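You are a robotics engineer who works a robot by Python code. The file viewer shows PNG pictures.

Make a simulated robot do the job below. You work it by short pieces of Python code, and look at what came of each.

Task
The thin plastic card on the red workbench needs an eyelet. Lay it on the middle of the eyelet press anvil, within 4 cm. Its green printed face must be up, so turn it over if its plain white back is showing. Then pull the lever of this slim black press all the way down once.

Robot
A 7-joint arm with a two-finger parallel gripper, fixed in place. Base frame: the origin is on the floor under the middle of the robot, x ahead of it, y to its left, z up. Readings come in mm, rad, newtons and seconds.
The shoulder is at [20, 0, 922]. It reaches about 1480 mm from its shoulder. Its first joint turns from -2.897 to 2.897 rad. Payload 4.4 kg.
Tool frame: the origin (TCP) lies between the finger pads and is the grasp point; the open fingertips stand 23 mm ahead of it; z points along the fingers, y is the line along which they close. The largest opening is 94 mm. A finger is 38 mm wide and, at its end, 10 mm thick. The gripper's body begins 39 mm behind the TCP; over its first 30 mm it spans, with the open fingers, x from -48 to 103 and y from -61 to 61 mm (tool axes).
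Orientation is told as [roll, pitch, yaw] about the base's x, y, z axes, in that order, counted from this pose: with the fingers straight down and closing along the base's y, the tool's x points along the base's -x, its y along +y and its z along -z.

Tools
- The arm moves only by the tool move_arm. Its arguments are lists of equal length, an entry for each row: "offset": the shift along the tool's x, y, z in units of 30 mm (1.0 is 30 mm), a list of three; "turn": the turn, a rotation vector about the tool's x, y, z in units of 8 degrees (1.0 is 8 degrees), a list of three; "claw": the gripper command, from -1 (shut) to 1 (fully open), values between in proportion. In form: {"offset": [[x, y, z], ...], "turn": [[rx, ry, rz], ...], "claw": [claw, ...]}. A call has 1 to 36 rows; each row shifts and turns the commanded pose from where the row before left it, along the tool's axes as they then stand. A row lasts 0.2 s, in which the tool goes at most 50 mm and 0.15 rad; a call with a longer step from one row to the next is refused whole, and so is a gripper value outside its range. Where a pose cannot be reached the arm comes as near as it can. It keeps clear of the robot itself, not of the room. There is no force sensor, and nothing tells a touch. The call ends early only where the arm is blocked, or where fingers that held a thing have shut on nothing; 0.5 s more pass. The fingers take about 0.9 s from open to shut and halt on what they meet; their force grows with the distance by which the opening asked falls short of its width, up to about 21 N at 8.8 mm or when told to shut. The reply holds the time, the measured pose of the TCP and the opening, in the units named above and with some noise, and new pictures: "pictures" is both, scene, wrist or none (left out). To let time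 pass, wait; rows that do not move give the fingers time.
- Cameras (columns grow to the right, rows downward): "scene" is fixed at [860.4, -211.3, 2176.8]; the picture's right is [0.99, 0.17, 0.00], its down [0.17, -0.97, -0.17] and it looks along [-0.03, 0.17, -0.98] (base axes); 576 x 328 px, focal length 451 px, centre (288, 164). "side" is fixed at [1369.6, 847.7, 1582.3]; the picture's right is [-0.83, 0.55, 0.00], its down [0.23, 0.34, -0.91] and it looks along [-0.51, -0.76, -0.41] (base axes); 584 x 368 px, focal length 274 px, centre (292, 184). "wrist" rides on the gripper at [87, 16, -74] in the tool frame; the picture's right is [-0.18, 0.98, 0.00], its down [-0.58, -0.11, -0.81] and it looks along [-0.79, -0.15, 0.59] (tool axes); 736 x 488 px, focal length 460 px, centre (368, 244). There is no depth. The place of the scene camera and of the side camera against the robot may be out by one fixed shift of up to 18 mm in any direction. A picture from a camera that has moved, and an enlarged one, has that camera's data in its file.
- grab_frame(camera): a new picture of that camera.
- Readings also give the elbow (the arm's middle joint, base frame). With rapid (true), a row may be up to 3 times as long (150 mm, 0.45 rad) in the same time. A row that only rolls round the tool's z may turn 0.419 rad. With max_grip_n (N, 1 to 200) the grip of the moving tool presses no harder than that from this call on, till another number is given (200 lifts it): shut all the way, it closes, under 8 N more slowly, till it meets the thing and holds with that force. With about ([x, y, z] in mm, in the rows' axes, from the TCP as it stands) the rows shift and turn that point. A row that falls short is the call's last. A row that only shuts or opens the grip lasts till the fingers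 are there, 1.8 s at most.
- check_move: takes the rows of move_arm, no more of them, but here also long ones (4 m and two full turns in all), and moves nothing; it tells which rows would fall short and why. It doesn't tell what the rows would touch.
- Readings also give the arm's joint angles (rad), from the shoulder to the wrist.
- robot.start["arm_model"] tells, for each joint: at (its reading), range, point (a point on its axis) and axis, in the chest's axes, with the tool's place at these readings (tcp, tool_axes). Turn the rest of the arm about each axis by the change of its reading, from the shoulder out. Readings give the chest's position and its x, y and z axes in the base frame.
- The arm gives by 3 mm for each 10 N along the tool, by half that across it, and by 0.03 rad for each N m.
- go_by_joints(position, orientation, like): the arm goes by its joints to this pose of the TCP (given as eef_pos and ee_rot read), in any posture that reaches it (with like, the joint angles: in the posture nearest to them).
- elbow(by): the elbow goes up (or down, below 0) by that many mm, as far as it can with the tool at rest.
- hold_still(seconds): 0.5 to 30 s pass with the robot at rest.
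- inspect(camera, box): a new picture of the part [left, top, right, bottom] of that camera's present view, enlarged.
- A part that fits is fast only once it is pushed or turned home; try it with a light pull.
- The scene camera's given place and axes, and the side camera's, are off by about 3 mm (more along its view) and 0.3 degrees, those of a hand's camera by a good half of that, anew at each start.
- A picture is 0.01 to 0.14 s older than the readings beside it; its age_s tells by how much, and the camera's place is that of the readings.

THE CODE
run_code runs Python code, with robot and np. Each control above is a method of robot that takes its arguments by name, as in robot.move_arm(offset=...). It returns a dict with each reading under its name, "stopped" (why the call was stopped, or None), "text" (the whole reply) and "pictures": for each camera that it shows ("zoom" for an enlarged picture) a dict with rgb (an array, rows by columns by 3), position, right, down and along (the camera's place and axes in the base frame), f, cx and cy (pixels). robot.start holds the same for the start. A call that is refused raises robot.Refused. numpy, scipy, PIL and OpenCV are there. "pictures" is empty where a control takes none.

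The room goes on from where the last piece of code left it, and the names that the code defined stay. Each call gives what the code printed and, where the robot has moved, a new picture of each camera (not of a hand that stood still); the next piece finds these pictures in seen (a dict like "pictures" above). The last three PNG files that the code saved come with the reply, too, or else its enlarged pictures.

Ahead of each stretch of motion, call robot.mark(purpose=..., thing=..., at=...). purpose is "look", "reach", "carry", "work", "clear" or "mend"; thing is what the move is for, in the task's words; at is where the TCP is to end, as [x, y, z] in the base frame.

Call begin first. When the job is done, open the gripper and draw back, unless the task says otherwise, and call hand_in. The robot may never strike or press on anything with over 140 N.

Request:
begin()

```text
The code runs in /workdir/runs/start0.
time: 0.0
eef_pos: [727.6, 248.7, 1529.7]
ee_rot: [0.0, -0.001, 0.002]
opening: 94.1
joint angles: [-0.339, 0.199, -0.14, 1.4, 0.0, 1.682, 0.339]
elbow: [148.3, 44.9, 1589.4]
chest position: [0.4, -0.0, 922.9]
chest axes: [[1.0, 0.0002, 0.0], [-0.0002, 1.0, 0.0], [0.0, 0.0, 1.0]]
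at 0 s; pictures: scene, wrist, side
```

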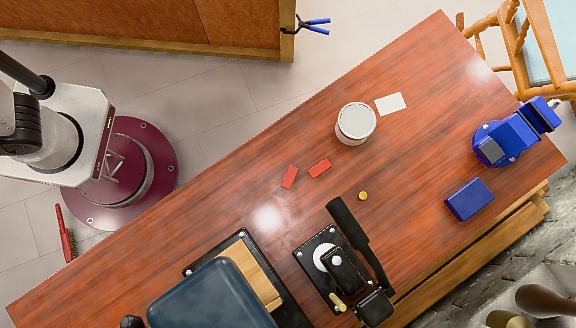

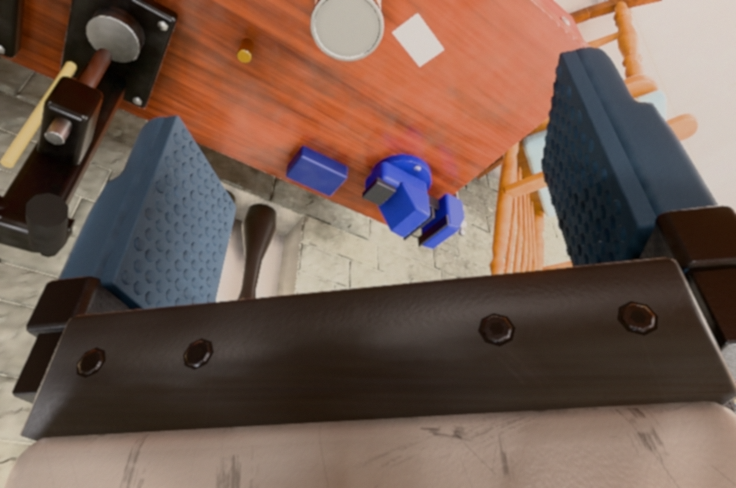

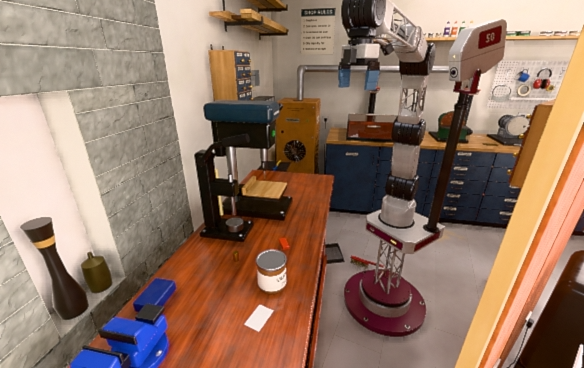

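```python
print(robot.start.keys())
print(robot.start['arm_model'])
from PIL import Image
def save(p,name):
    Image.fromarray(p['rgb']).save(name)
for k,p in robot.start['pictures'].items():
    print(k,{a:b for a,b in p.items() if a!='rgb'})
r=robot.inspect(camera='scene',box=[320,60,440,160]);z1=r['pictures']['zoom'];save(z1,'z1.png')
r=robot.inspect(camera='scene',box=[270,180,430,328]);z2=r['pictures']['zoom'];save(z2,'z2.png')
r=robot.inspect(camera='side',box=[170,120,310,260]);z3=r['pictures']['zoom'];save(z3,'z3.png')
print(r['text'])
print({a:b for a,b in z3.items() if a!='rgb'},z3['rgb'].shape)
```

```text
dict_keys(['stopped', 'text', 'time', 'eef_pos', 'ee_rot', 'opening', 'joint angles', 'elbow', 'chest position', 'chest axes', 'pictures', 'arm_model'])
{'at': [-0.33859, 0.19879, -0.1398, 1.39958, 0.0, 1.68302, 0.33824], 'range': [[-2.86234, 2.86234], [-1.46608, 2.05949], [-0.45379, 1.65806], [0.03491, 2.56563], [-2.86234, 2.86234], [-2.00713, 2.00713], [-3.00197, 3.00197]], 'point': [[20.0, 0.0, -221.9], [20.0, 0.0, 0.0], [83.0, 22.2, 331.3], [147.9, 45.0, 665.9], [329.9, 109.1, 736.9], [727.6, 249.2, 784.4], [727.6, 249.2, 714.4]], 'axis': [[0.0, 0.0, -1.0], [-0.3321, 0.9432, 0.0], [-0.3321, 0.9432, 0.0], [-0.3321, 0.9432, 0.0], [0.9373, 0.3301, 0.112], [-0.3321, 0.9432, -0.0001], [0.0, -0.0001, -1.0]], 'slides': [False, False, False, False, False, False, False], 'tcp': [727.6, 249.1, 607.4], 'tool_axes': [[-1.0, -0.0003, 0.0], [-0.0003, 1.0, -0.0001], [0.0, -0.0001, -1.0]]}
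scene {'position': array([ 860.4, -211.3, 2176.8]), 'right': array([0.9855, 0.1695, 0.    ]), 'down': array([ 0.1669, -0.9705, -0.1742]), 'along': array([-0.0295,  0.1717, -0.9847]), 'f': 450.6, 'cx': 288.0, 'cy': 164.0, 'age_s': 0.022}
wrist {'position': array([ 639.9,  265.4, 1603.7]), 'right': array([0.184 , 0.9829, 0.0019]), 'down': array([ 0.5806, -0.1103,  0.8067]), 'along': array([ 0.7932, -0.1473, -0.5909]), 'f': 459.9, 'cx': 368.0, 'cy': 244.0, 'age_s': 0.029}
side {'position': array([1369.6,  847.7, 1582.3]), 'right': array([-0.8325,  0.554 ,  0.    ]), 'down': array([ 0.2251,  0.3383, -0.9137]), 'along': array([-0.5062, -0.7607, -0.4063]), 'f': 273.6, 'cx': 292.0, 'cy': 184.0, 'age_s': 0.024}
2.63 times; it has an f, cx and cy of its own
{'position': array([1369.6,  847.7, 1582.3]), 'right': array([-0.8325,  0.554 ,  0.    ]), 'down': array([ 0.2251,  0.3383, -0.9137]), 'along': array([-0.5062, -0.7607, -0.4063]), 'f': 719.1, 'cx': 428.7, 'cy': 168.2, 'age_s': 0.024} (368, 584, 3)
at 0 s; pictures: z1.png, z2.png, z3.png
```

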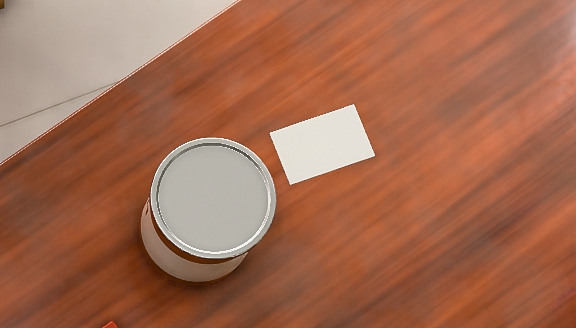

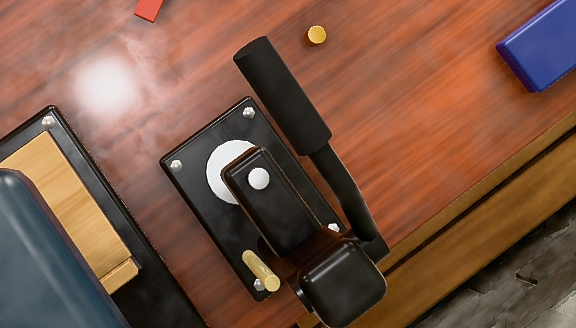

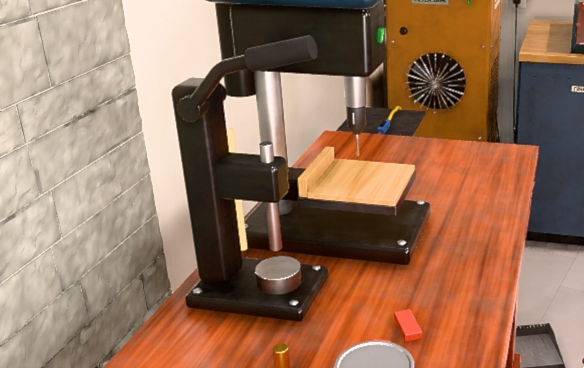

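```python
Z={}
def zoom(cam,box,name):
    r=robot.inspect(camera=cam,box=box);p=r['pictures']['zoom'];Z[name]=p
    im=Image.fromarray(p['rgb']); im=im.resize((im.width*2,im.height*2),Image.LANCZOS); im.save(name+'.png'); return p
zoom('side',[220,285,317,346],'s_card')
zoom('side',[180,185,277,246],'s_base')
zoom('side',[180,125,277,186],'s_lever')
```

```text
at 0 s; pictures: s_card.png, s_base.png, s_lever.png
```

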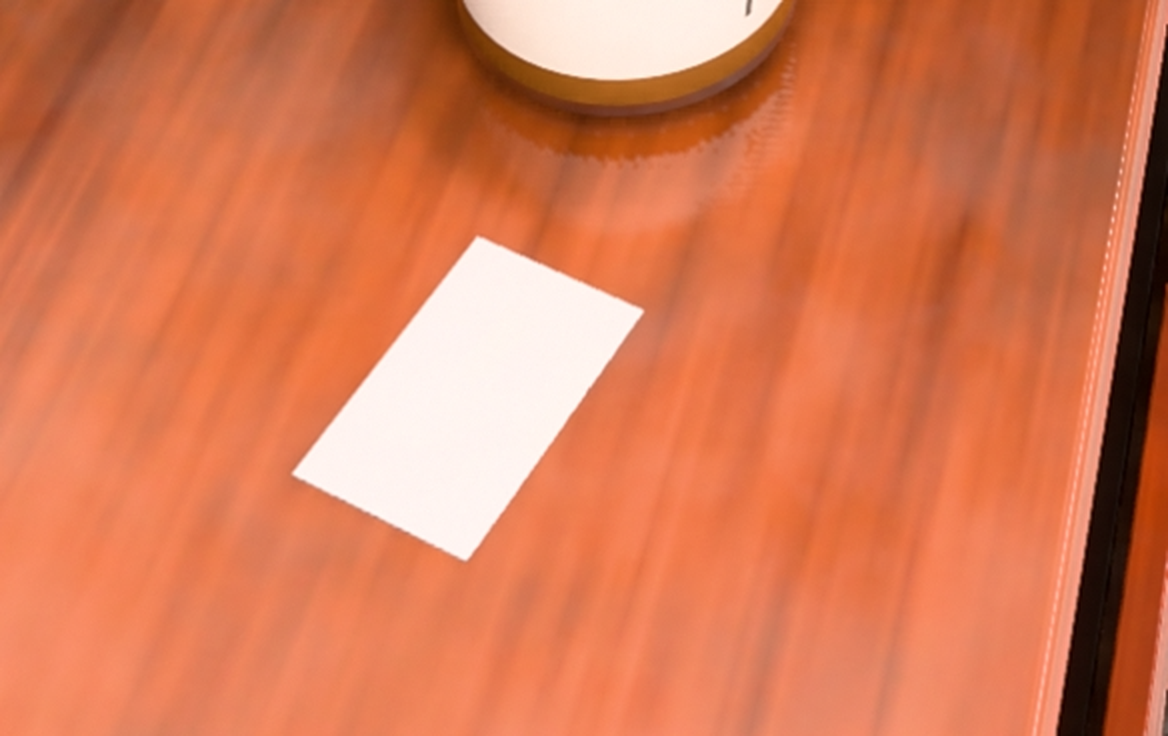

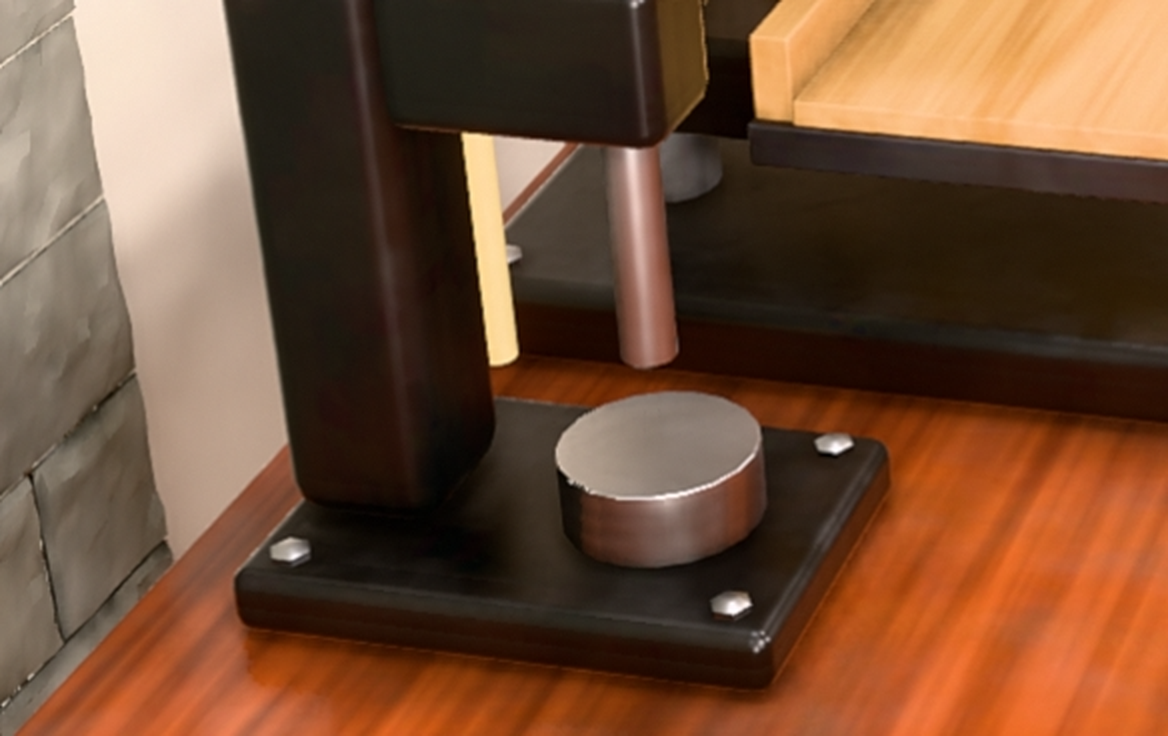

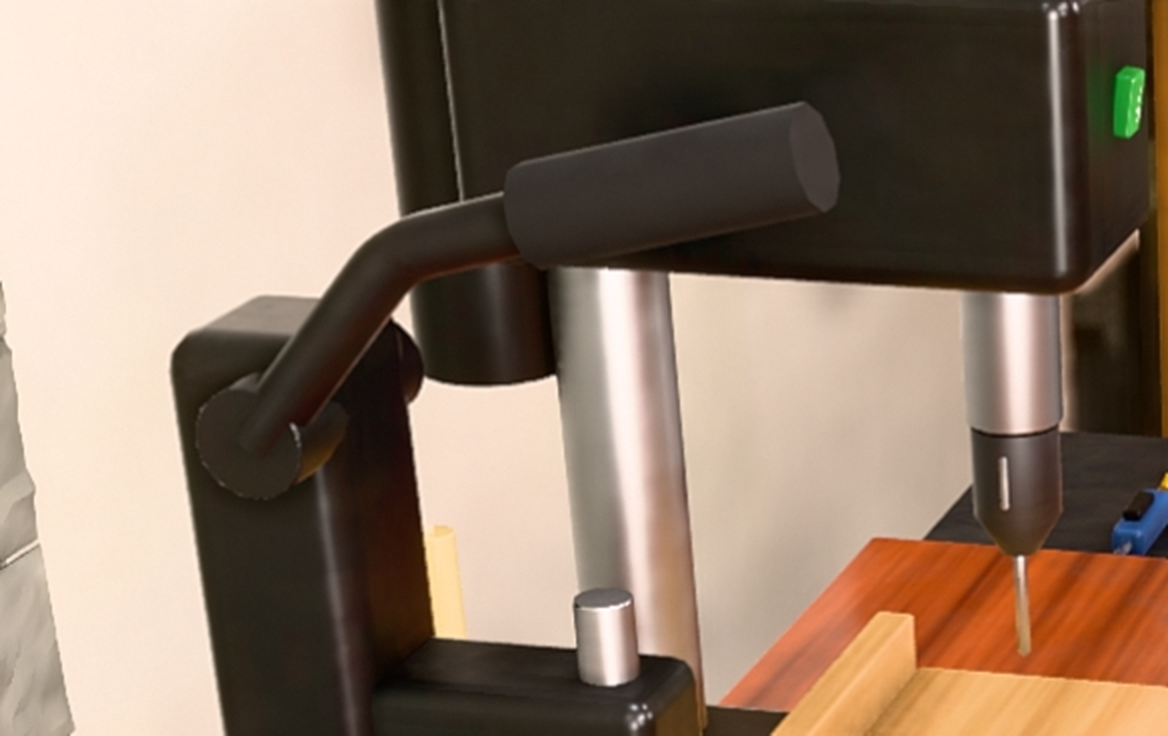

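```python
zoom('scene',[285,215,381,270],'c_anvil')
zoom('scene',[305,268,411,328],'c_col')
zoom('wrist',[0,0,400,265],'w_press')
```

```text
at 0 s; pictures: c_anvil.png, c_col.png, w_press.png
```

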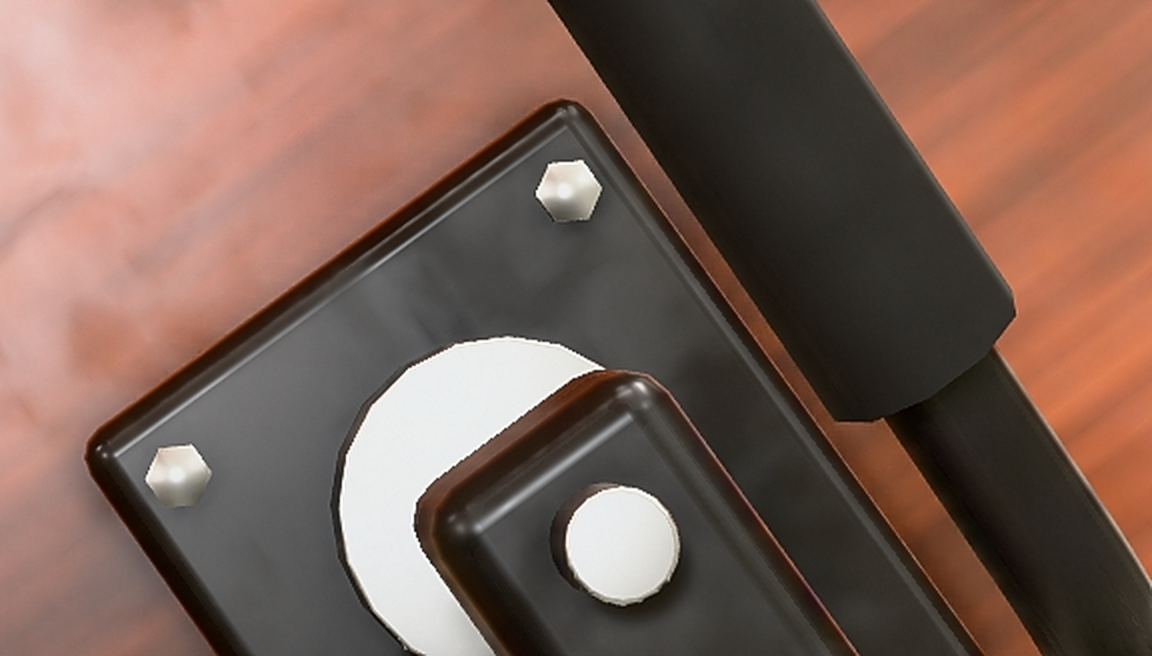

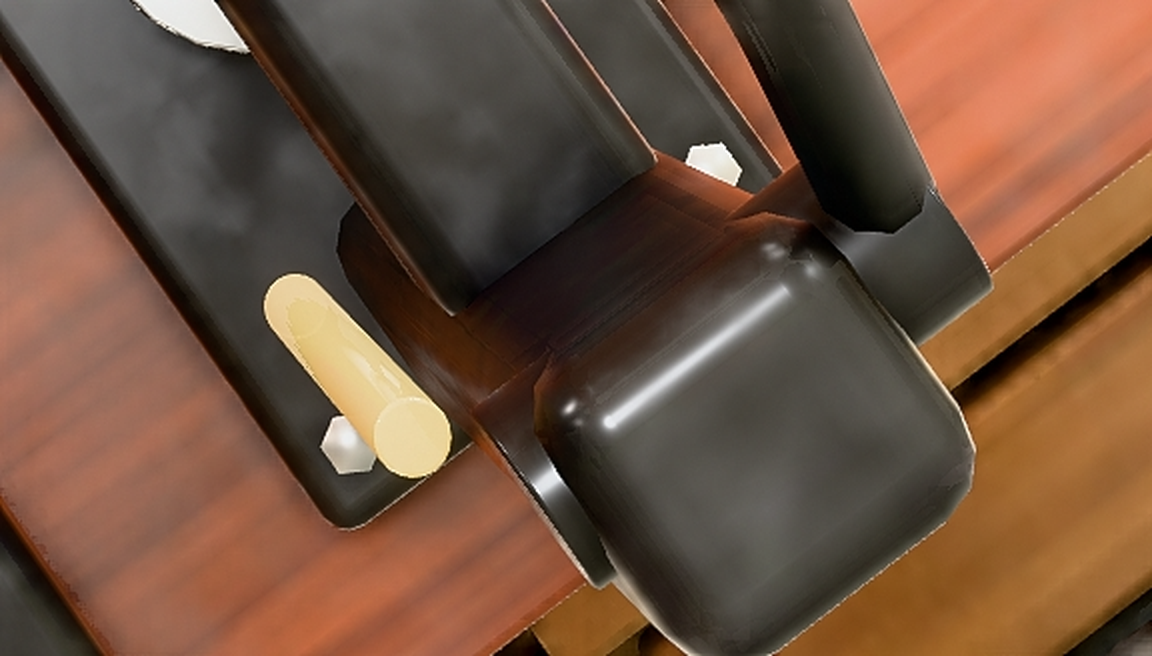

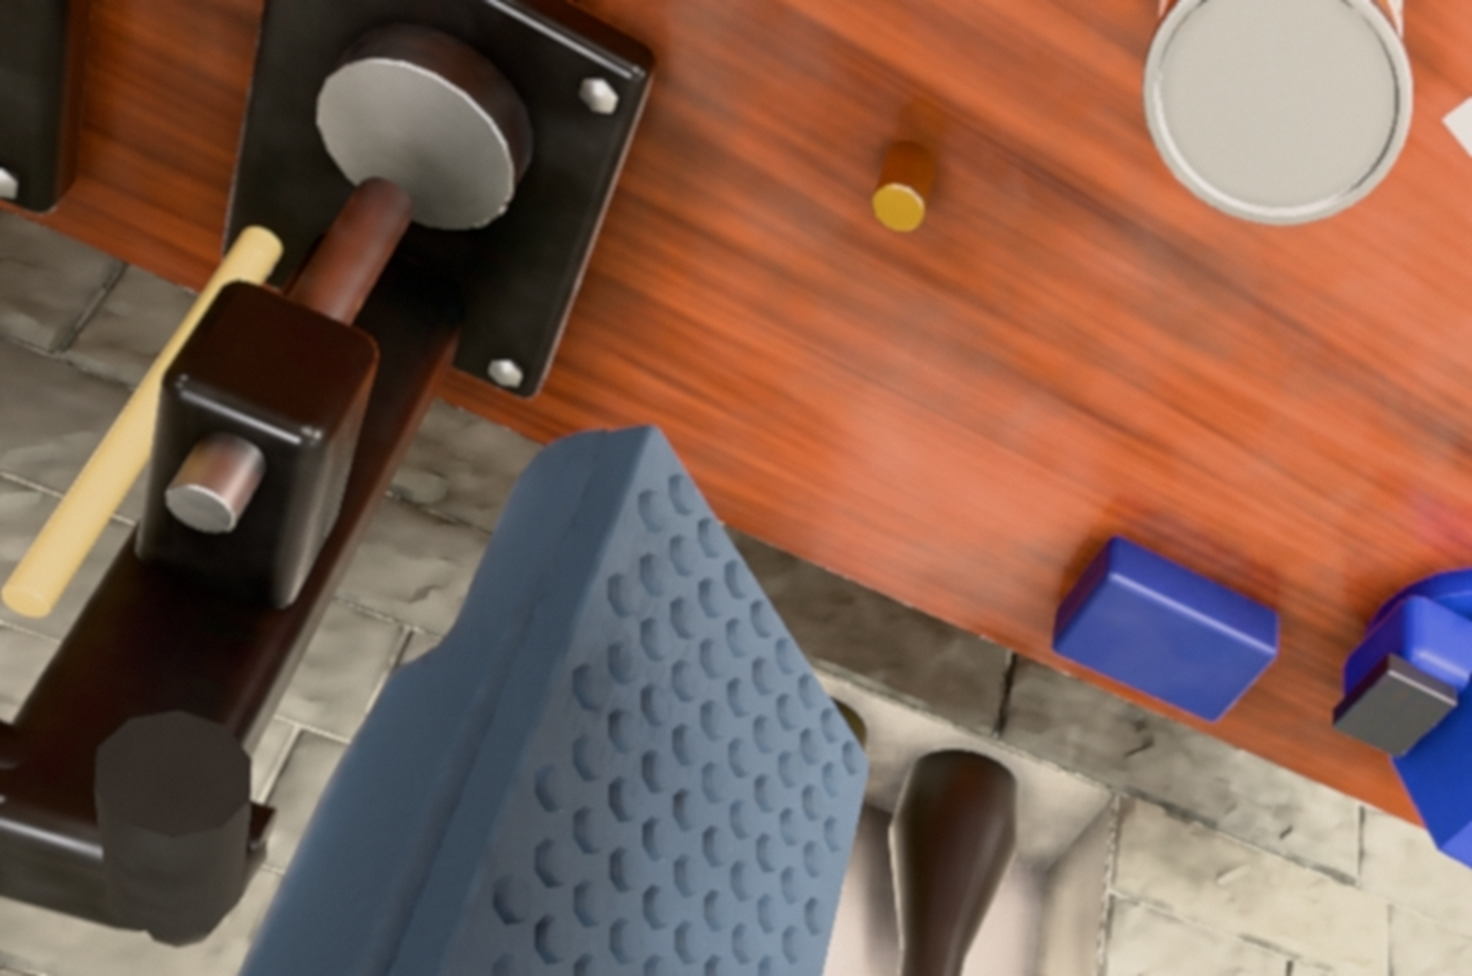

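```python
zoom('scene',[330,70,426,125],'c_card')
zoom('wrist',[350,0,490,93],'w_card')
zoom('scene',[300,185,420,253],'c_lever')
```

```text
at 0 s; pictures: c_card.png, w_card.png, c_lever.png
```

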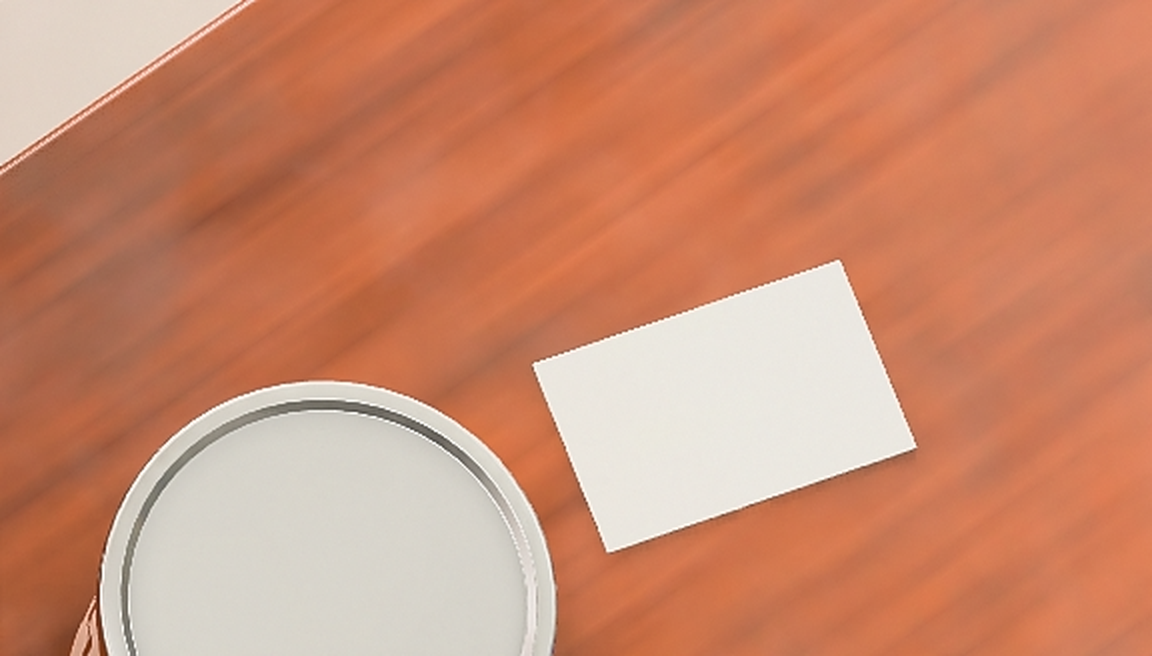

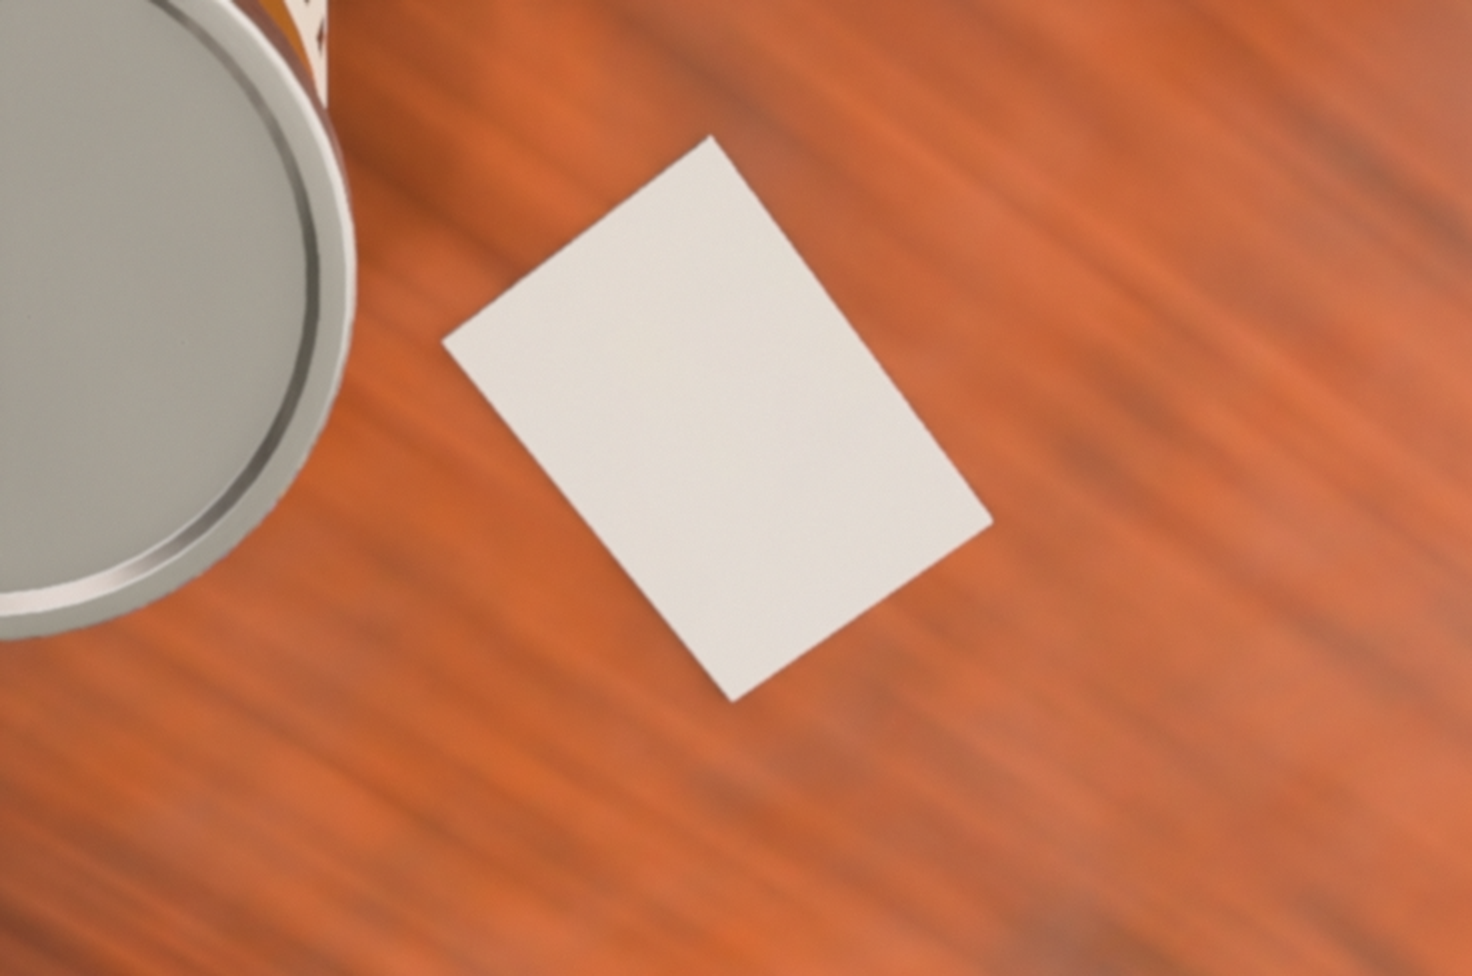

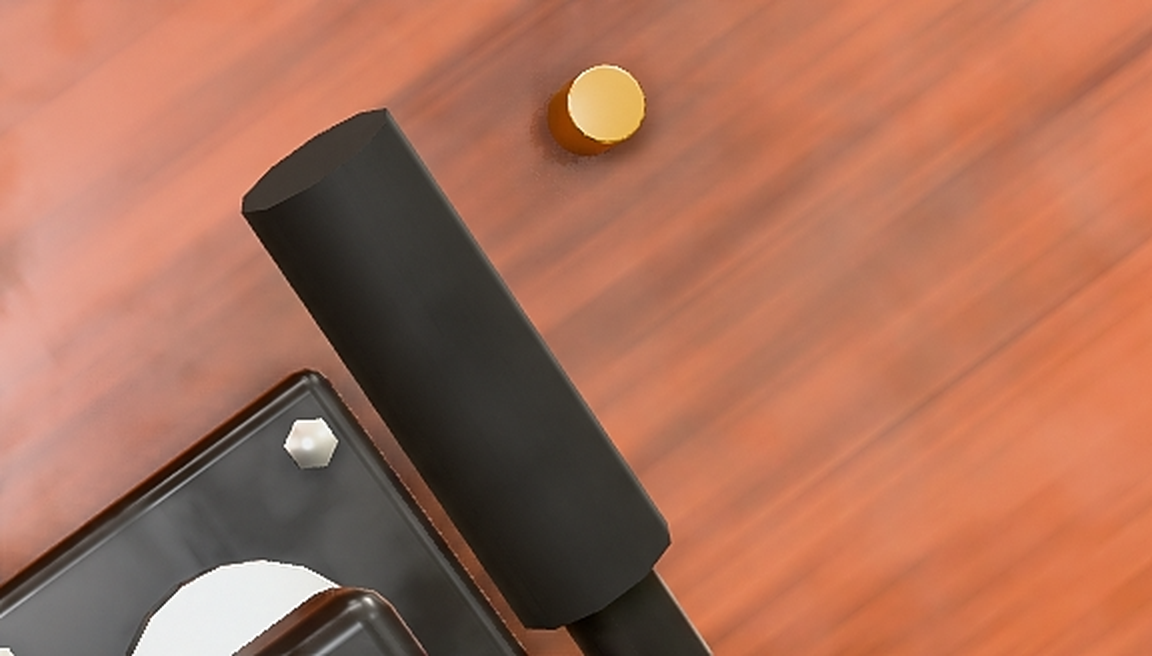

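```python
from scipy.optimize import least_squares
from scipy.spatial.transform import Rotation as Rot
np.set_printoptions(precision=2,suppress=True,linewidth=150)
def ray(p,u,v,s=2):
    u=u/s;v=v/s
    d=p['along']+p['right']*(u-p['cx'])/p['f']+p['down']*(v-p['cy'])/p['f']
    return np.array(p['position'],float),d/np.linalg.norm(d)
def tri(rays):
    A=np.zeros((3,3));b=np.zeros(3)
    for o,d in rays:
        M=np.eye(3)-np.outer(d,d);A+=M;b+=M@o
    x=np.linalg.solve(A,b)
    return x,[np.linalg.norm(np.cross(x-o,d)) for o,d in rays]
obs={
'A':[('c_card',532,364),('s_card',644,311),('w_card',711,135)],
'B':[('c_card',839,260),('s_card',467,561),('w_card',994,521)],
'C':[('c_card',917,447),('s_card',292,474),('w_card',732,702)],
'D':[('c_card',608,552),('s_card',478,236),('w_card',442,342)],
'bFR':[('c_anvil',568,190),('s_base',731,603),('w_press',598,95)],
'bFL':[('c_anvil',178,475),('s_base',833,443)],
'bBR':[('c_col',713,166),('s_base',290,549),('w_press',505,373)],
'ramtop':[('c_anvil',622,546),('s_lever',604,599),('w_press',200,508)],
'hend':[('c_lever',314,160),('s_lever',815,157),('w_press',174,773)],
'brass':[('c_lever',606,103),('w_press',898,207)],
}
for k,o in obs.items():
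    rs=[ray(Z[n],u,v) for n,u,v in o]
    x,e=tri(rs); x2,e2=tri(rs[:2])
    print(k,x,np.array(e),'| 2cam',x2,np.array(e2))
```

```text
A [1051.65  269.92  825.9 ] [1.5  6.92 7.79] | 2cam [1053.35  266.16  828.69] [2.63 2.63]
B [1127.58  311.64  826.14] [1.51 7.05 7.63] | 2cam [1129.12  307.89  828.75] [2.95 2.95]
C [1154.12  264.04  826.35] [1.27 7.16 7.46] | 2cam [1155.62  260.58  829.47] [3.09 3.09]
D [1078.14  222.36  826.33] [1.27 7.06 7.66] | 2cam [1079.79  218.84  829.58] [2.8 2.8]
bFR [ 980.32 -152.64  854.95] [1.1  6.94 7.82] | 2cam [ 982.29 -154.43  860.62] [1.88 1.88]
bFL [ 900.3  -237.29  860.52] [1.87 1.87] | 2cam [ 900.3  -237.29  860.52] [1.87 1.87]
bBR [1109.37 -279.88  856.29] [1.16 6.84 7.41] | 2cam [1111.19 -280.    862.71] [1.96 1.96]
ramtop [ 975.39 -230.13 1125.27] [1.48 6.31 7.06] | 2cam [ 977.2  -230.47 1131.28] [1.06 1.06]
hend [ 930.85 -118.06 1307.5 ] [1.14 6.17 6.54] | 2cam [ 932.49 -118.65 1313.12] [1.17 1.17]
brass [1055.43  -35.59  848.73] [0.18 0.18] | 2cam [1055.43  -35.59  848.73] [0.18 0.18]
at 0 s; pictures: none, as the robot has not moved
```

```python
zoom('side',[230,230,420,368],'s_edge')
zoom('side',[300,0,460,101],'s_grip')
zoom('scene',[270,0,480,160],'c_edge')
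```

```text
at 0 s; pictures: s_edge.png, s_grip.png, c_edge.png
```

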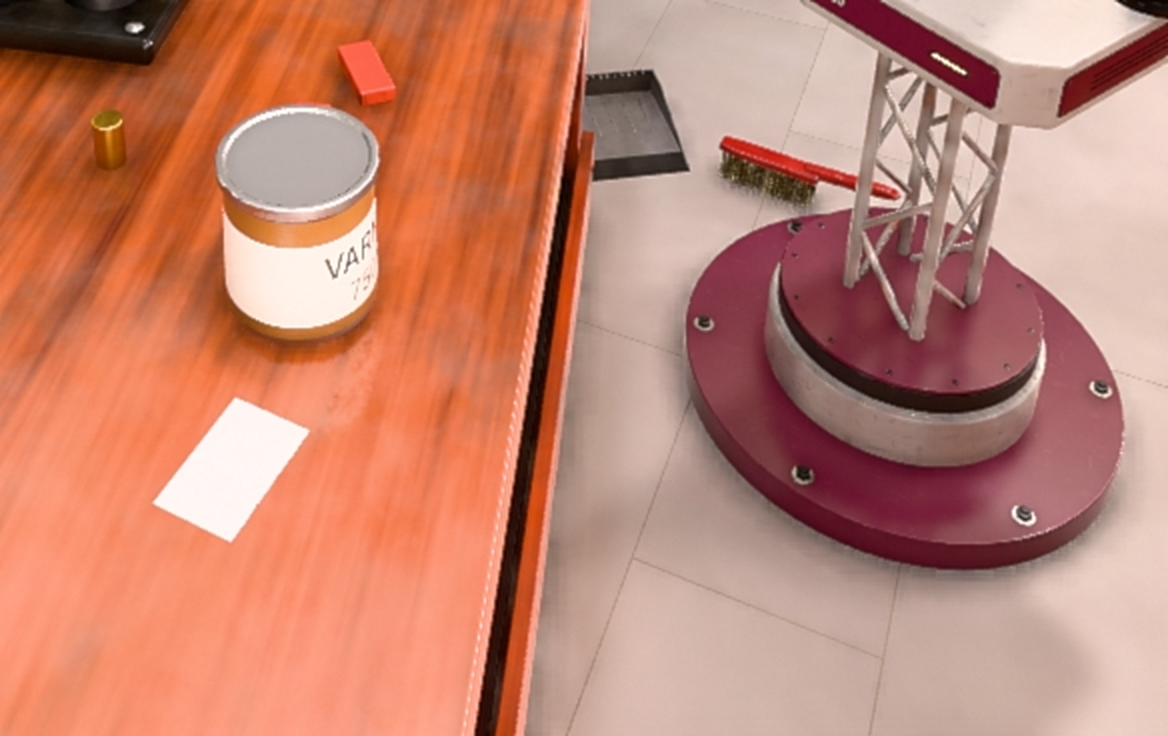

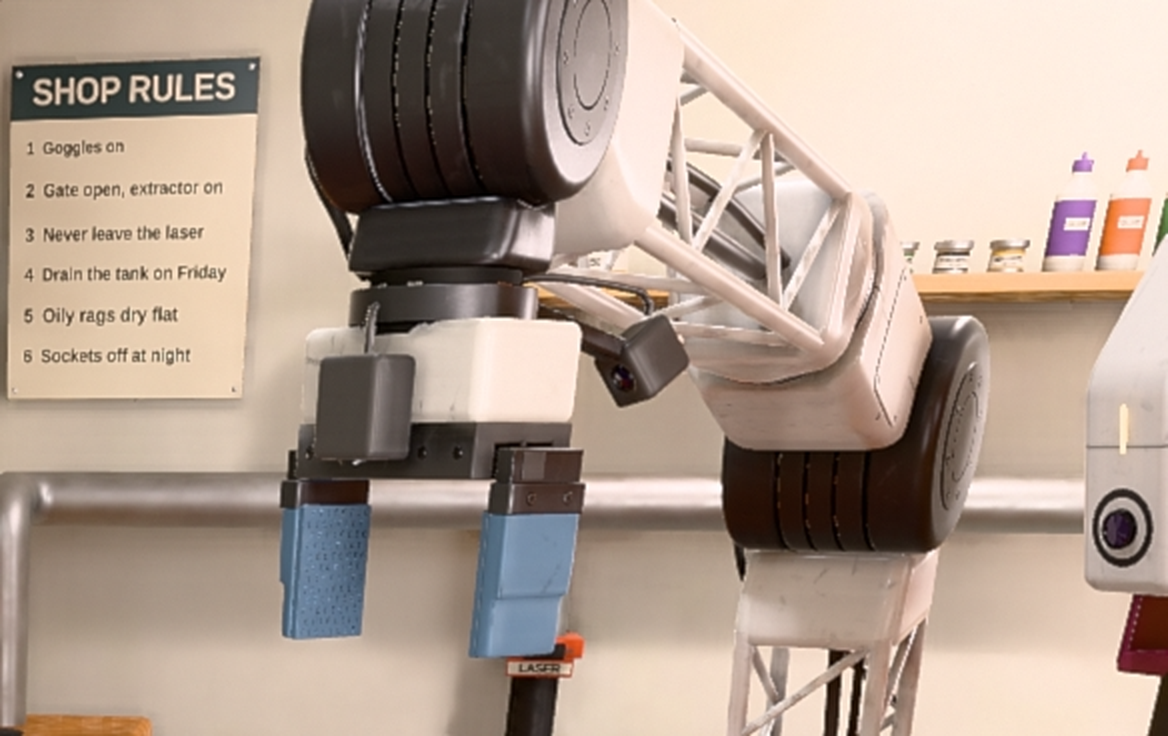

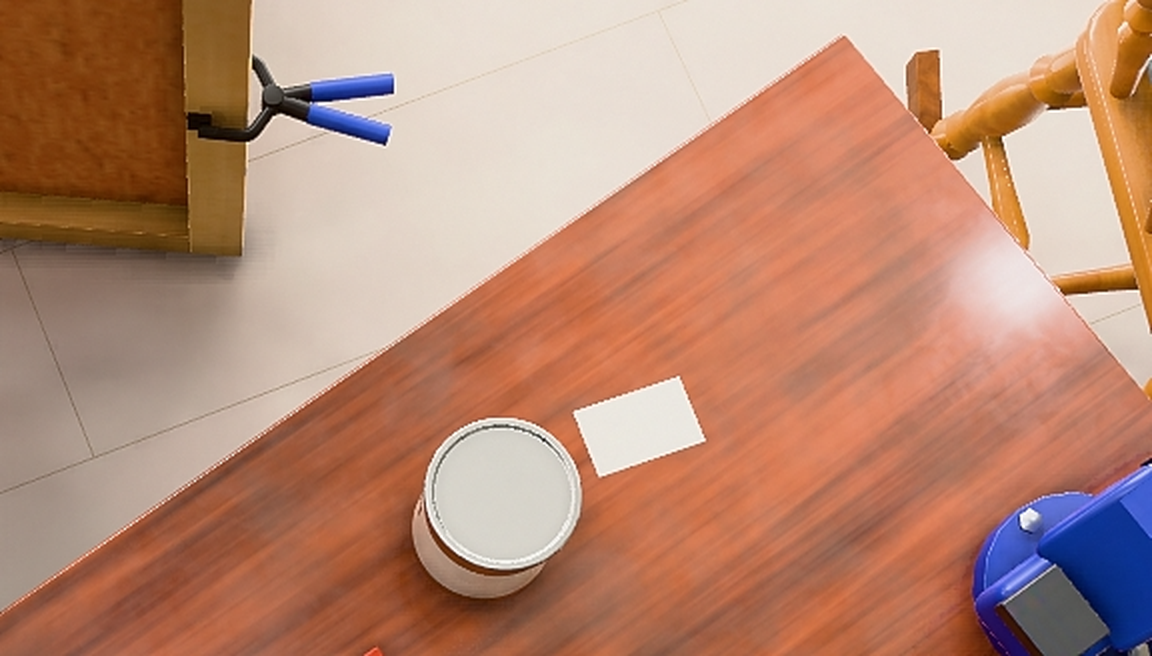

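```python
known=[('s_grip',297,638,[727.6+17,201.7,1506.7]),('s_grip',360,635,[727.6-17,201.7,1506.7]),('s_grip',488,657,[727.6+17,305.7,1506.7]),('s_grip',553,654,[727.6-17,305.7,1506.7])]
obs['brass'].append(('s_edge',107,120))
obs['cantop']=[('c_edge',503,494),('s_edge',298,158),('w_press',1278,92)]
def camof(n): return {'c':'scene','s':'side','w':'wrist'}[n[0]]
CAL=np.zeros(21)
def corr(p,cam,c=None):
    c=CAL if c is None else c
    M=np.array([p['right'],p['down'],p['along']]).T
    i={'scene':3,'side':9,'wrist':15}[cam]
    pos=np.array(p['position'],float)+M@c[i:i+3]+(c[:3] if cam!='wrist' else 0)
    M2=M@Rot.from_rotvec(c[i+3:i+6]).as_matrix()
    q=dict(p);q.update(position=pos,right=M2[:,0],down=M2[:,1],along=M2[:,2]);return q
def proj(p,X,s=2):
    d=np.asarray(X,float)-p['position'];z=d@p['along']
    return np.stack([(p['cx']+p['f']*(d@p['right'])/z)*s,(p['cy']+p['f']*(d@p['down'])/z)*s],-1)
sig=np.r_[[9]*3,[2.5,2.5,4],[np.radians(.25)]*3,[2.5,2.5,4],[np.radians(.25)]*3,[1.5,1.5,2.2],[np.radians(.17)]*3]
def bundle():
    keys=list(obs)
    x0=np.r_[CAL,np.concatenate([tri([ray(Z[n],u,v) for n,u,v in obs[k]])[0] for k in keys])]
    def res(x):
        c=x[:21];r=list(c/sig)
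        def one(n,u,v,X,s):
            p=corr(Z[n],camof(n),c);z=(X-p['position'])@p['along']
            return list((proj(p,X)-[u,v])/2/p['f']*z/s)
        for i,k in enumerate(keys):
            X=x[21+3*i:24+3*i]
            for n,u,v in obs[k]: r+=one(n,u,v,X,0.4 if len(k)==1 else 1.0)
        for n,u,v,X in known: r+=one(n,u,v,np.array(X),1.5)
        return np.array(r)
    s=least_squares(res,x0,x_scale='jac')
    cov=np.linalg.inv(s.jac.T@s.jac);sd=np.sqrt(np.diag(cov))
    return s.x[:21],{k:s.x[21+3*i:24+3*i] for i,k in enumerate(keys)},s,sd
CAL,P,s,sd=bundle()
print(CAL[:3],CAL/sig,s.cost,sd[21:24])
for k in P: print(k,P[k])
def onz(n,u,v,z,s=2):
    o,d=ray(corr(Z[n],camof(n)),u,v,s);return o+d*(z-o[2])/d[2]
zt=P['A'][2]-0.8
E=np.array([onz('c_edge',0,613,zt),onz('c_edge',843,36,zt),onz('c_card',0,164,zt),onz('c_card',238,0,zt),onz('s_card',1033,735,zt),onz('s_card',1147,0,zt)])
print(E); d=E[1]-E[0];print(np.degrees(np.arctan2(d[1],d[0])))
e=d/np.linalg.norm(d);n=np.array([e[1],-e[0],0]);up=np.array([0,0,1.])
print('edge n',E@n)
for k in P: print(k,P[k]@e,P[k]@n,P[k][2]-zt)
for dz in (30,50,80): print('drawer',onz('s_edge',525,735,zt-dz)@n,onz('s_edge',497,735,zt-dz)@n,onz('s_edge',594,135,zt-dz)@n)
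```

```text
[-10.75   6.55  -4.09] [-1.19  0.73 -0.45 -0.1  -0.22 -0.17  0.37  0.9   0.8   0.18  0.21  0.3  -0.11  0.09 -0.37 -0.23  0.33  0.13  0.12  0.2  -0.44] 6.4945797606860465 [2.6  2.21 3.82]
A [1045.66  275.92  828.25]
B [1121.22  317.38  828.48]
C [1147.47  269.93  828.65]
D [1071.84  228.52  828.69]
bFR [ 973.72 -144.22  857.76]
bFL [ 891.46 -227.05  857.19]
bBR [1101.65 -271.03  858.72]
ramtop [ 968.08 -221.07 1126.7 ]
hend [ 923.36 -109.52 1308.02]
brass [1046.3   -29.28  865.92]
cantop [988.37 169.52 938.71]
[[ 645.49   50.61  827.45]
 [1215.03  618.59  827.45]
 [ 900.57  307.21  827.45]
 [ 955.84  362.69  827.45]
 [1029.01  433.28  827.45]
 [ 859.36  260.93  827.45]]
44.92187230362024
edge n [419.98 419.98 418.4  418.14 419.83 422.07]
A 935.2422144187238 543.0122542809877 0.7999999999999545
B 1018.0208632623104 567.011222270602 1.034672894270102
C 1003.1018626963713 619.145435504363 1.2023488191333627
D 920.3098653636893 595.0649378748392 1.2452548965293317
bFR 587.6224123786795 789.6978622292971 30.310044222249076
bFL 470.88363903982736 790.2667154791794 29.74677440838002
bBR 588.6582086794454 969.8272358566529 31.27013980454842
ramtop 529.3617185478913 840.1399440528817 299.25168646000327
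hend 576.470961567163 729.5703548800884 480.5745083355322
brass 720.1800305851646 759.5688242876082 38.47687983420337
cantop 819.539457013548 577.898677381918 111.26450948207093
drawer 390.2460085436782 404.61758492820394 395.9811778711695
drawer 391.1650920226555 405.90526359239027 397.04735417725976
drawer 392.5437172411214 407.8367815886698 398.6466186363954
at 0 s; pictures: none, as the robot has not moved
```

```python
from scipy.spatial.transform import Slerp
R0=np.diag([-1.,1,-1])
def Rof(rpy): return Rot.from_euler('xyz',rpy).as_matrix()@R0
def rpyof(R): return Rot.from_matrix(R@R0.T).as_euler('xyz')
def Rdown(yaw): return Rof([0,0,np.radians(yaw)])
def rot(ax,deg): return Rot.from_rotvec(np.asarray(ax,float)*np.radians(deg)).as_matrix()
def B(a,b,z): return e*a+n*b+up*z
def toB(p): p=np.asarray(p,float); return np.array([p@e,p@n,p[...,2]]).T
AM=robot.start['arm_model'];CH=np.array([0,0,922.3])
def fk(q,full=False):
    R=np.eye(3);t=np.zeros(3);pts=[]
    for i in range(7):
        a=np.array(AM['axis'][i]);a=a/np.linalg.norm(a);p=np.array(AM['point'][i])
        pts.append(R@p+t+CH)
        Ri=Rot.from_rotvec(a*(q[i]-AM['at'][i])).as_matrix()
        t=R@(p-Ri@p)+t;R=R@Ri
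    out=(R@np.array(AM['tcp'])+t+CH,R@np.array(AM['tool_axes']).T)
    return out+(np.array(pts),) if full else out
lo,hi=np.array(AM['range']).T
def ik(p,R,q0):
    def r(q):
        a,b=fk(q);return np.r_[a-p,300*Rot.from_matrix(b@R.T).as_rotvec(),3*(q-q0)]
    s=least_squares(r,np.clip(q0,lo+1e-4,hi-1e-4),bounds=(lo,hi));return s.x,np.linalg.norm(s.fun[:6])
def seg(a,b,mm=40,rad=0.13,N=None):
    (p0,Ra,c0),(p1,Rb,c1)=a,b
    rv=Rot.from_matrix(Ra.T@Rb).as_rotvec()
    N=N or max(1,int(np.ceil(max(np.linalg.norm(p1-p0)/mm,np.linalg.norm(rv)/rad))))
    return [(p0+(p1-p0)*k/N,Ra@Rot.from_rotvec(rv*k/N).as_matrix(),c0+(c1-c0)*k/N) for k in range(1,N+1)]
def rows(start,path):
    off=[];tr=[];cl=[];p,R,_=start
    for p1,R1,c in path:
        off.append((R.T@(p1-p)/30).tolist());tr.append((np.degrees(Rot.from_matrix(R.T@R1).as_rotvec())/8).tolist());cl.append(float(np.clip(c/47-1,-1,1)));p,R=p1,R1
    return dict(offset=off,turn=tr,claw=cl)
cur=(np.array([727.6,249.0,1529.7]),Rof([0,0,0.0003]),94.)
Rpick=np.array([e,up,n]).T
def Rplace(t): return rot(e,-t*np.sign(np.cross(e,n)[2]))@np.array([-e,-up,n]).T
print(Rplace(20)[:,2])
yaw0=28.75-90;yaw1=np.degrees(np.arctan2(n[1],n[0]))-90
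for sgn in (1,-1):
    W=[cur,(B(983,585,zt+120),Rdown(yaw0),24),(B(983,585,zt+23),Rdown(yaw0),24),(B(983,446,zt+23),Rdown(yaw1),24),(B(983,420,zt+70),Rdown(yaw1),24),(B(983,340,zt),Rpick,24),(B(983,385,zt),Rpick,24),(B(983,360,zt+80),Rpick,24),
       (B(750,400,zt+200),rot(e,10)@Rpick@rot([0,0,1],90*sgn),0),(B(529,600,zt+130),Rplace(20),0),(B(529,775,zt+90),Rplace(20),0)]
    q=np.array(AM['at'])
    for a,b in zip(W,W[1:]):
        m=0
        for p,R,c in seg(a,b,80,.25): q,er=ik(p,R,q);m=max(m,er)
        pts=fk(q,True)[2]
        print(q,round(m,1),pts[3],pts[5])
    print(robot.check_move(**rows(cur,W[1:]))['text'])
```

```text
[ 0.66 -0.67 -0.34]
[-0.25  0.82  0.03  1.14  0.    1.15  1.32] 0.0 [ 538.77  133.28 1336.31] [1109.2   279.95 1124.45]
[-0.25  0.87  0.07  1.16  0.    1.04  1.32] 0.0 [ 563.12  139.54 1299.23] [1109.21  279.95 1027.45]
[-0.36  0.76  0.12  1.31  0.    0.96  2.72] 0.0 [ 508.47  186.38 1347.44] [1011.04  378.26 1027.45]
[-0.39  0.71  0.1   1.33  0.    0.99  2.74] 0.0 [ 483.77  189.07 1373.95] [ 992.68  396.68 1074.45]
[-0.62  0.28  1.63  0.03 -1.45  1.37  3.  ] 163.1 [ 342.39  231.76 1087.94] [828.4  581.25 905.08]
[-0.58  0.31  1.6   0.03 -1.44  1.32  3.  ] 161.0 [ 359.73  221.61 1086.91] [861.76 549.17 906.74]
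[-0.61  0.21  1.63  0.03 -1.46  1.36  3.  ] 150.8 [ 334.89  217.7  1115.91] [836.65 564.69 975.81]
[-0.5  -0.35  1.47  1.01  1.58 -1.24  2.1 ] 338.7 [ 203.06  100.92 1344.65] [ 690.36  369.74 1058.18]
[-0.05 -0.66  1.66  1.04  1.99 -0.71  3.  ] 102.6 [ 124.8     5.53 1331.03] [ 703.09   36.28 1093.49]
[ 0.1  -0.32  1.66  0.69  1.94 -0.6   3.  ] 97.9 [ 253.93  -23.37 1272.74] [ 831.77  -80.95 1039.12]
would fall short: row 5, 6, 7, 8, 9 (row 5: joint 4, 7 at its end (1 is at the shoulder); short by 70.0 mm and 1.012 rad; another posture of the arm reaches the last pose)
[-0.25  0.82  0.03  1.14  0.    1.15  1.32] 0.0 [ 538.77  133.28 1336.31] [1109.2   279.95 1124.45]
[-0.25  0.87  0.07  1.16  0.    1.04  1.32] 0.0 [ 563.12  139.54 1299.23] [1109.21  279.95 1027.45]
[-0.36  0.76  0.12  1.31  0.    0.96  2.72] 0.0 [ 508.47  186.38 1347.44] [1011.04  378.26 1027.45]
[-0.39  0.71  0.1   1.33  0.    0.99  2.74] 0.0 [ 483.77  189.07 1373.95] [ 992.68  396.68 1074.45]
[-0.62  0.28  1.63  0.03 -1.45  1.37  3.  ] 163.1 [ 342.39  231.76 1087.94] [828.4  581.25 905.08]
[-0.58  0.31  1.6   0.03 -1.44  1.32  3.  ] 161.0 [ 359.73  221.61 1086.91] [861.76 549.17 906.74]
[-0.61  0.21  1.63  0.03 -1.46  1.36  3.  ] 150.8 [ 334.89  217.7  1115.91] [836.65 564.69 975.81]
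[-0.5  -0.4   1.57  0.91 -1.55  1.24  2.05] 79.3 [ 193.04   95.42 1320.9 ] [ 690.49  369.87 1058.18]
[-0.1  -0.4   1.33  1.38 -1.76  0.84  0.68] 0.0 [ 185.55   16.63 1397.44] [ 680.78   66.5  1017.9 ]
[ 0.07 -0.15  1.31  1.12 -1.89  0.7   0.69] 0.0 [ 299.46  -20.48 1346.01] [804.36 -57.41 977.91]
would fall short: row 5, 6, 7, 8 (row 5: joint 4, 7 at its end (1 is at the shoulder); short by 70.0 mm and 1.012 rad; another posture of the arm reaches the last pose)
at 0 s; pictures: scene, wrist, side
```

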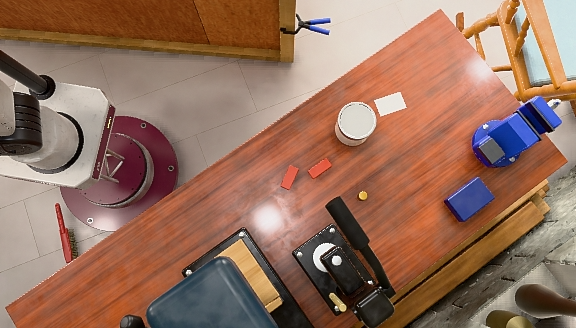

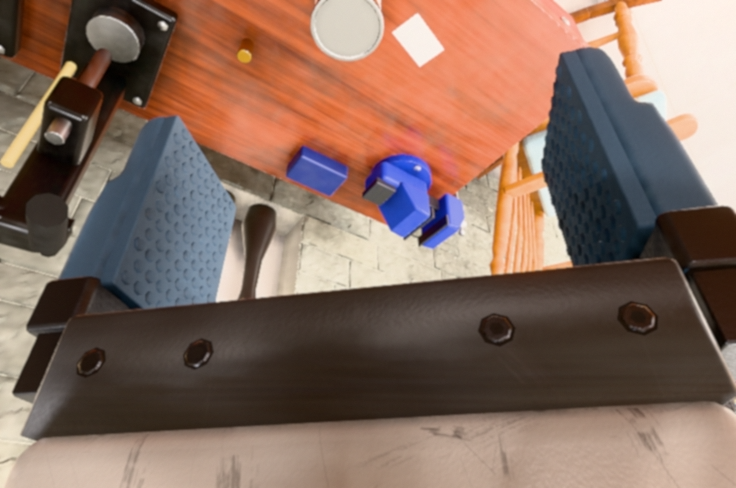

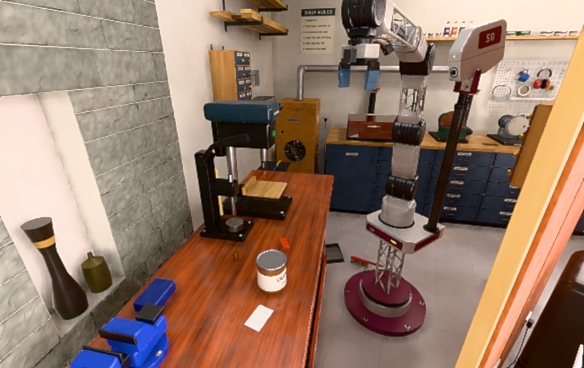

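```python
Rpick=np.array([-e,-up,n]).T
def Rplace(t): return rot(e,t)@np.array([e,up,n]).T
print(Rplace(20)[:,2])
yaw0=28.75+90;yaw1=np.degrees(np.arctan2(n[1],n[0]))+90
for sgn in (-1,):
    W=[cur,(B(983,585,zt+120),Rdown(yaw0),24),(B(983,585,zt+23),Rdown(yaw0),24),(B(983,446,zt+23),Rdown(yaw1),24),(B(983,420,zt+70),Rdown(yaw1),24),(B(983,350,zt),Rpick,24),(B(983,385,zt),Rpick,24),(B(983,380,zt+80),Rpick,24),
       (B(750,400,zt+200),rot(e,10)@Rpick@rot([0,0,1],90*sgn),0),(B(529,600,zt+130),Rplace(20),0),(B(529,775,zt+90),Rplace(20),0)]
    q=np.array(AM['at'])
    for a,b in zip(W,W[1:]):
        m=0
        for p,R,c in seg(a,b,80,.25): q,er=ik(p,R,q);m=max(m,er)
        pts=fk(q,True)[2]
        print(q,round(m,1),pts[3],pts[5],b[1][:,0])
    print(robot.check_move(**rows(cur,W[1:]))['text'])
zoom('side',[440,40,584,260],'s_post')
print(onz('c_edge',243,255,0),onz('c_edge',190,252,0))
```

```text
[ 0.66 -0.67 -0.34]
[-0.25  0.82  0.03  1.14  0.    1.15 -1.82] 0.0 [ 538.66  133.23 1336.46] [1109.04  279.87 1124.45] [ 0.48 -0.88  0.  ]
[-0.25  0.87  0.07  1.16  0.    1.04 -1.82] 0.0 [ 563.03  139.49 1299.38] [1109.05  279.87 1027.45] [ 0.48 -0.88  0.  ]
[-0.36  0.76  0.12  1.31  0.    0.96 -0.42] 0.0 [ 508.4   186.44 1347.49] [1010.91  378.39 1027.45] [-0.71 -0.71  0.  ]
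[-0.39  0.71  0.1   1.33  0.    0.99 -0.4 ] 0.0 [ 483.7   189.13 1374.  ] [ 992.55  396.8  1074.45] [-0.71 -0.71  0.  ]
[-0.62  0.75  0.34  1.37 -1.7   1.47  0.9 ] 0.0 [ 469.14  321.63 1282.83] [818.2  571.64 827.37] [-0.71 -0.71 -0.  ]
[-0.59  0.76  0.34  1.36 -1.72  1.45  0.89] 0.0 [ 482.33  307.21 1279.39] [842.91 546.86 827.36] [-0.71 -0.71 -0.  ]
[-0.59  0.68  0.31  1.39 -1.71  1.44  0.82] 0.0 [ 454.46  291.81 1327.79] [839.38 550.4  907.36] [-0.71 -0.71 -0.  ]
[-0.5   0.32  0.24  1.89 -1.67  1.26 -0.71] 0.0 [ 305.86  157.64 1504.23] [ 690.36  369.74 1058.18] [ 0.12 -0.12  0.98]
[-0.1   0.29  0.19  2.11 -1.99  0.92 -2.11] 0.0 [ 313.8    29.52 1523.75] [ 680.83   66.46 1018.07] [0.71 0.71 0.  ]
[ 0.07  0.47  0.18  1.9  -2.14  0.82 -2.1 ] 0.0 [ 412.77  -28.79 1465.51] [804.4  -57.45 978.07] [0.71 0.71 0.  ]
every row is in reach
[733.78 705.31   0.  ] [668.03 698.2    0.  ]
at 0 s; pictures: scene, wrist, side, s_post.png
```

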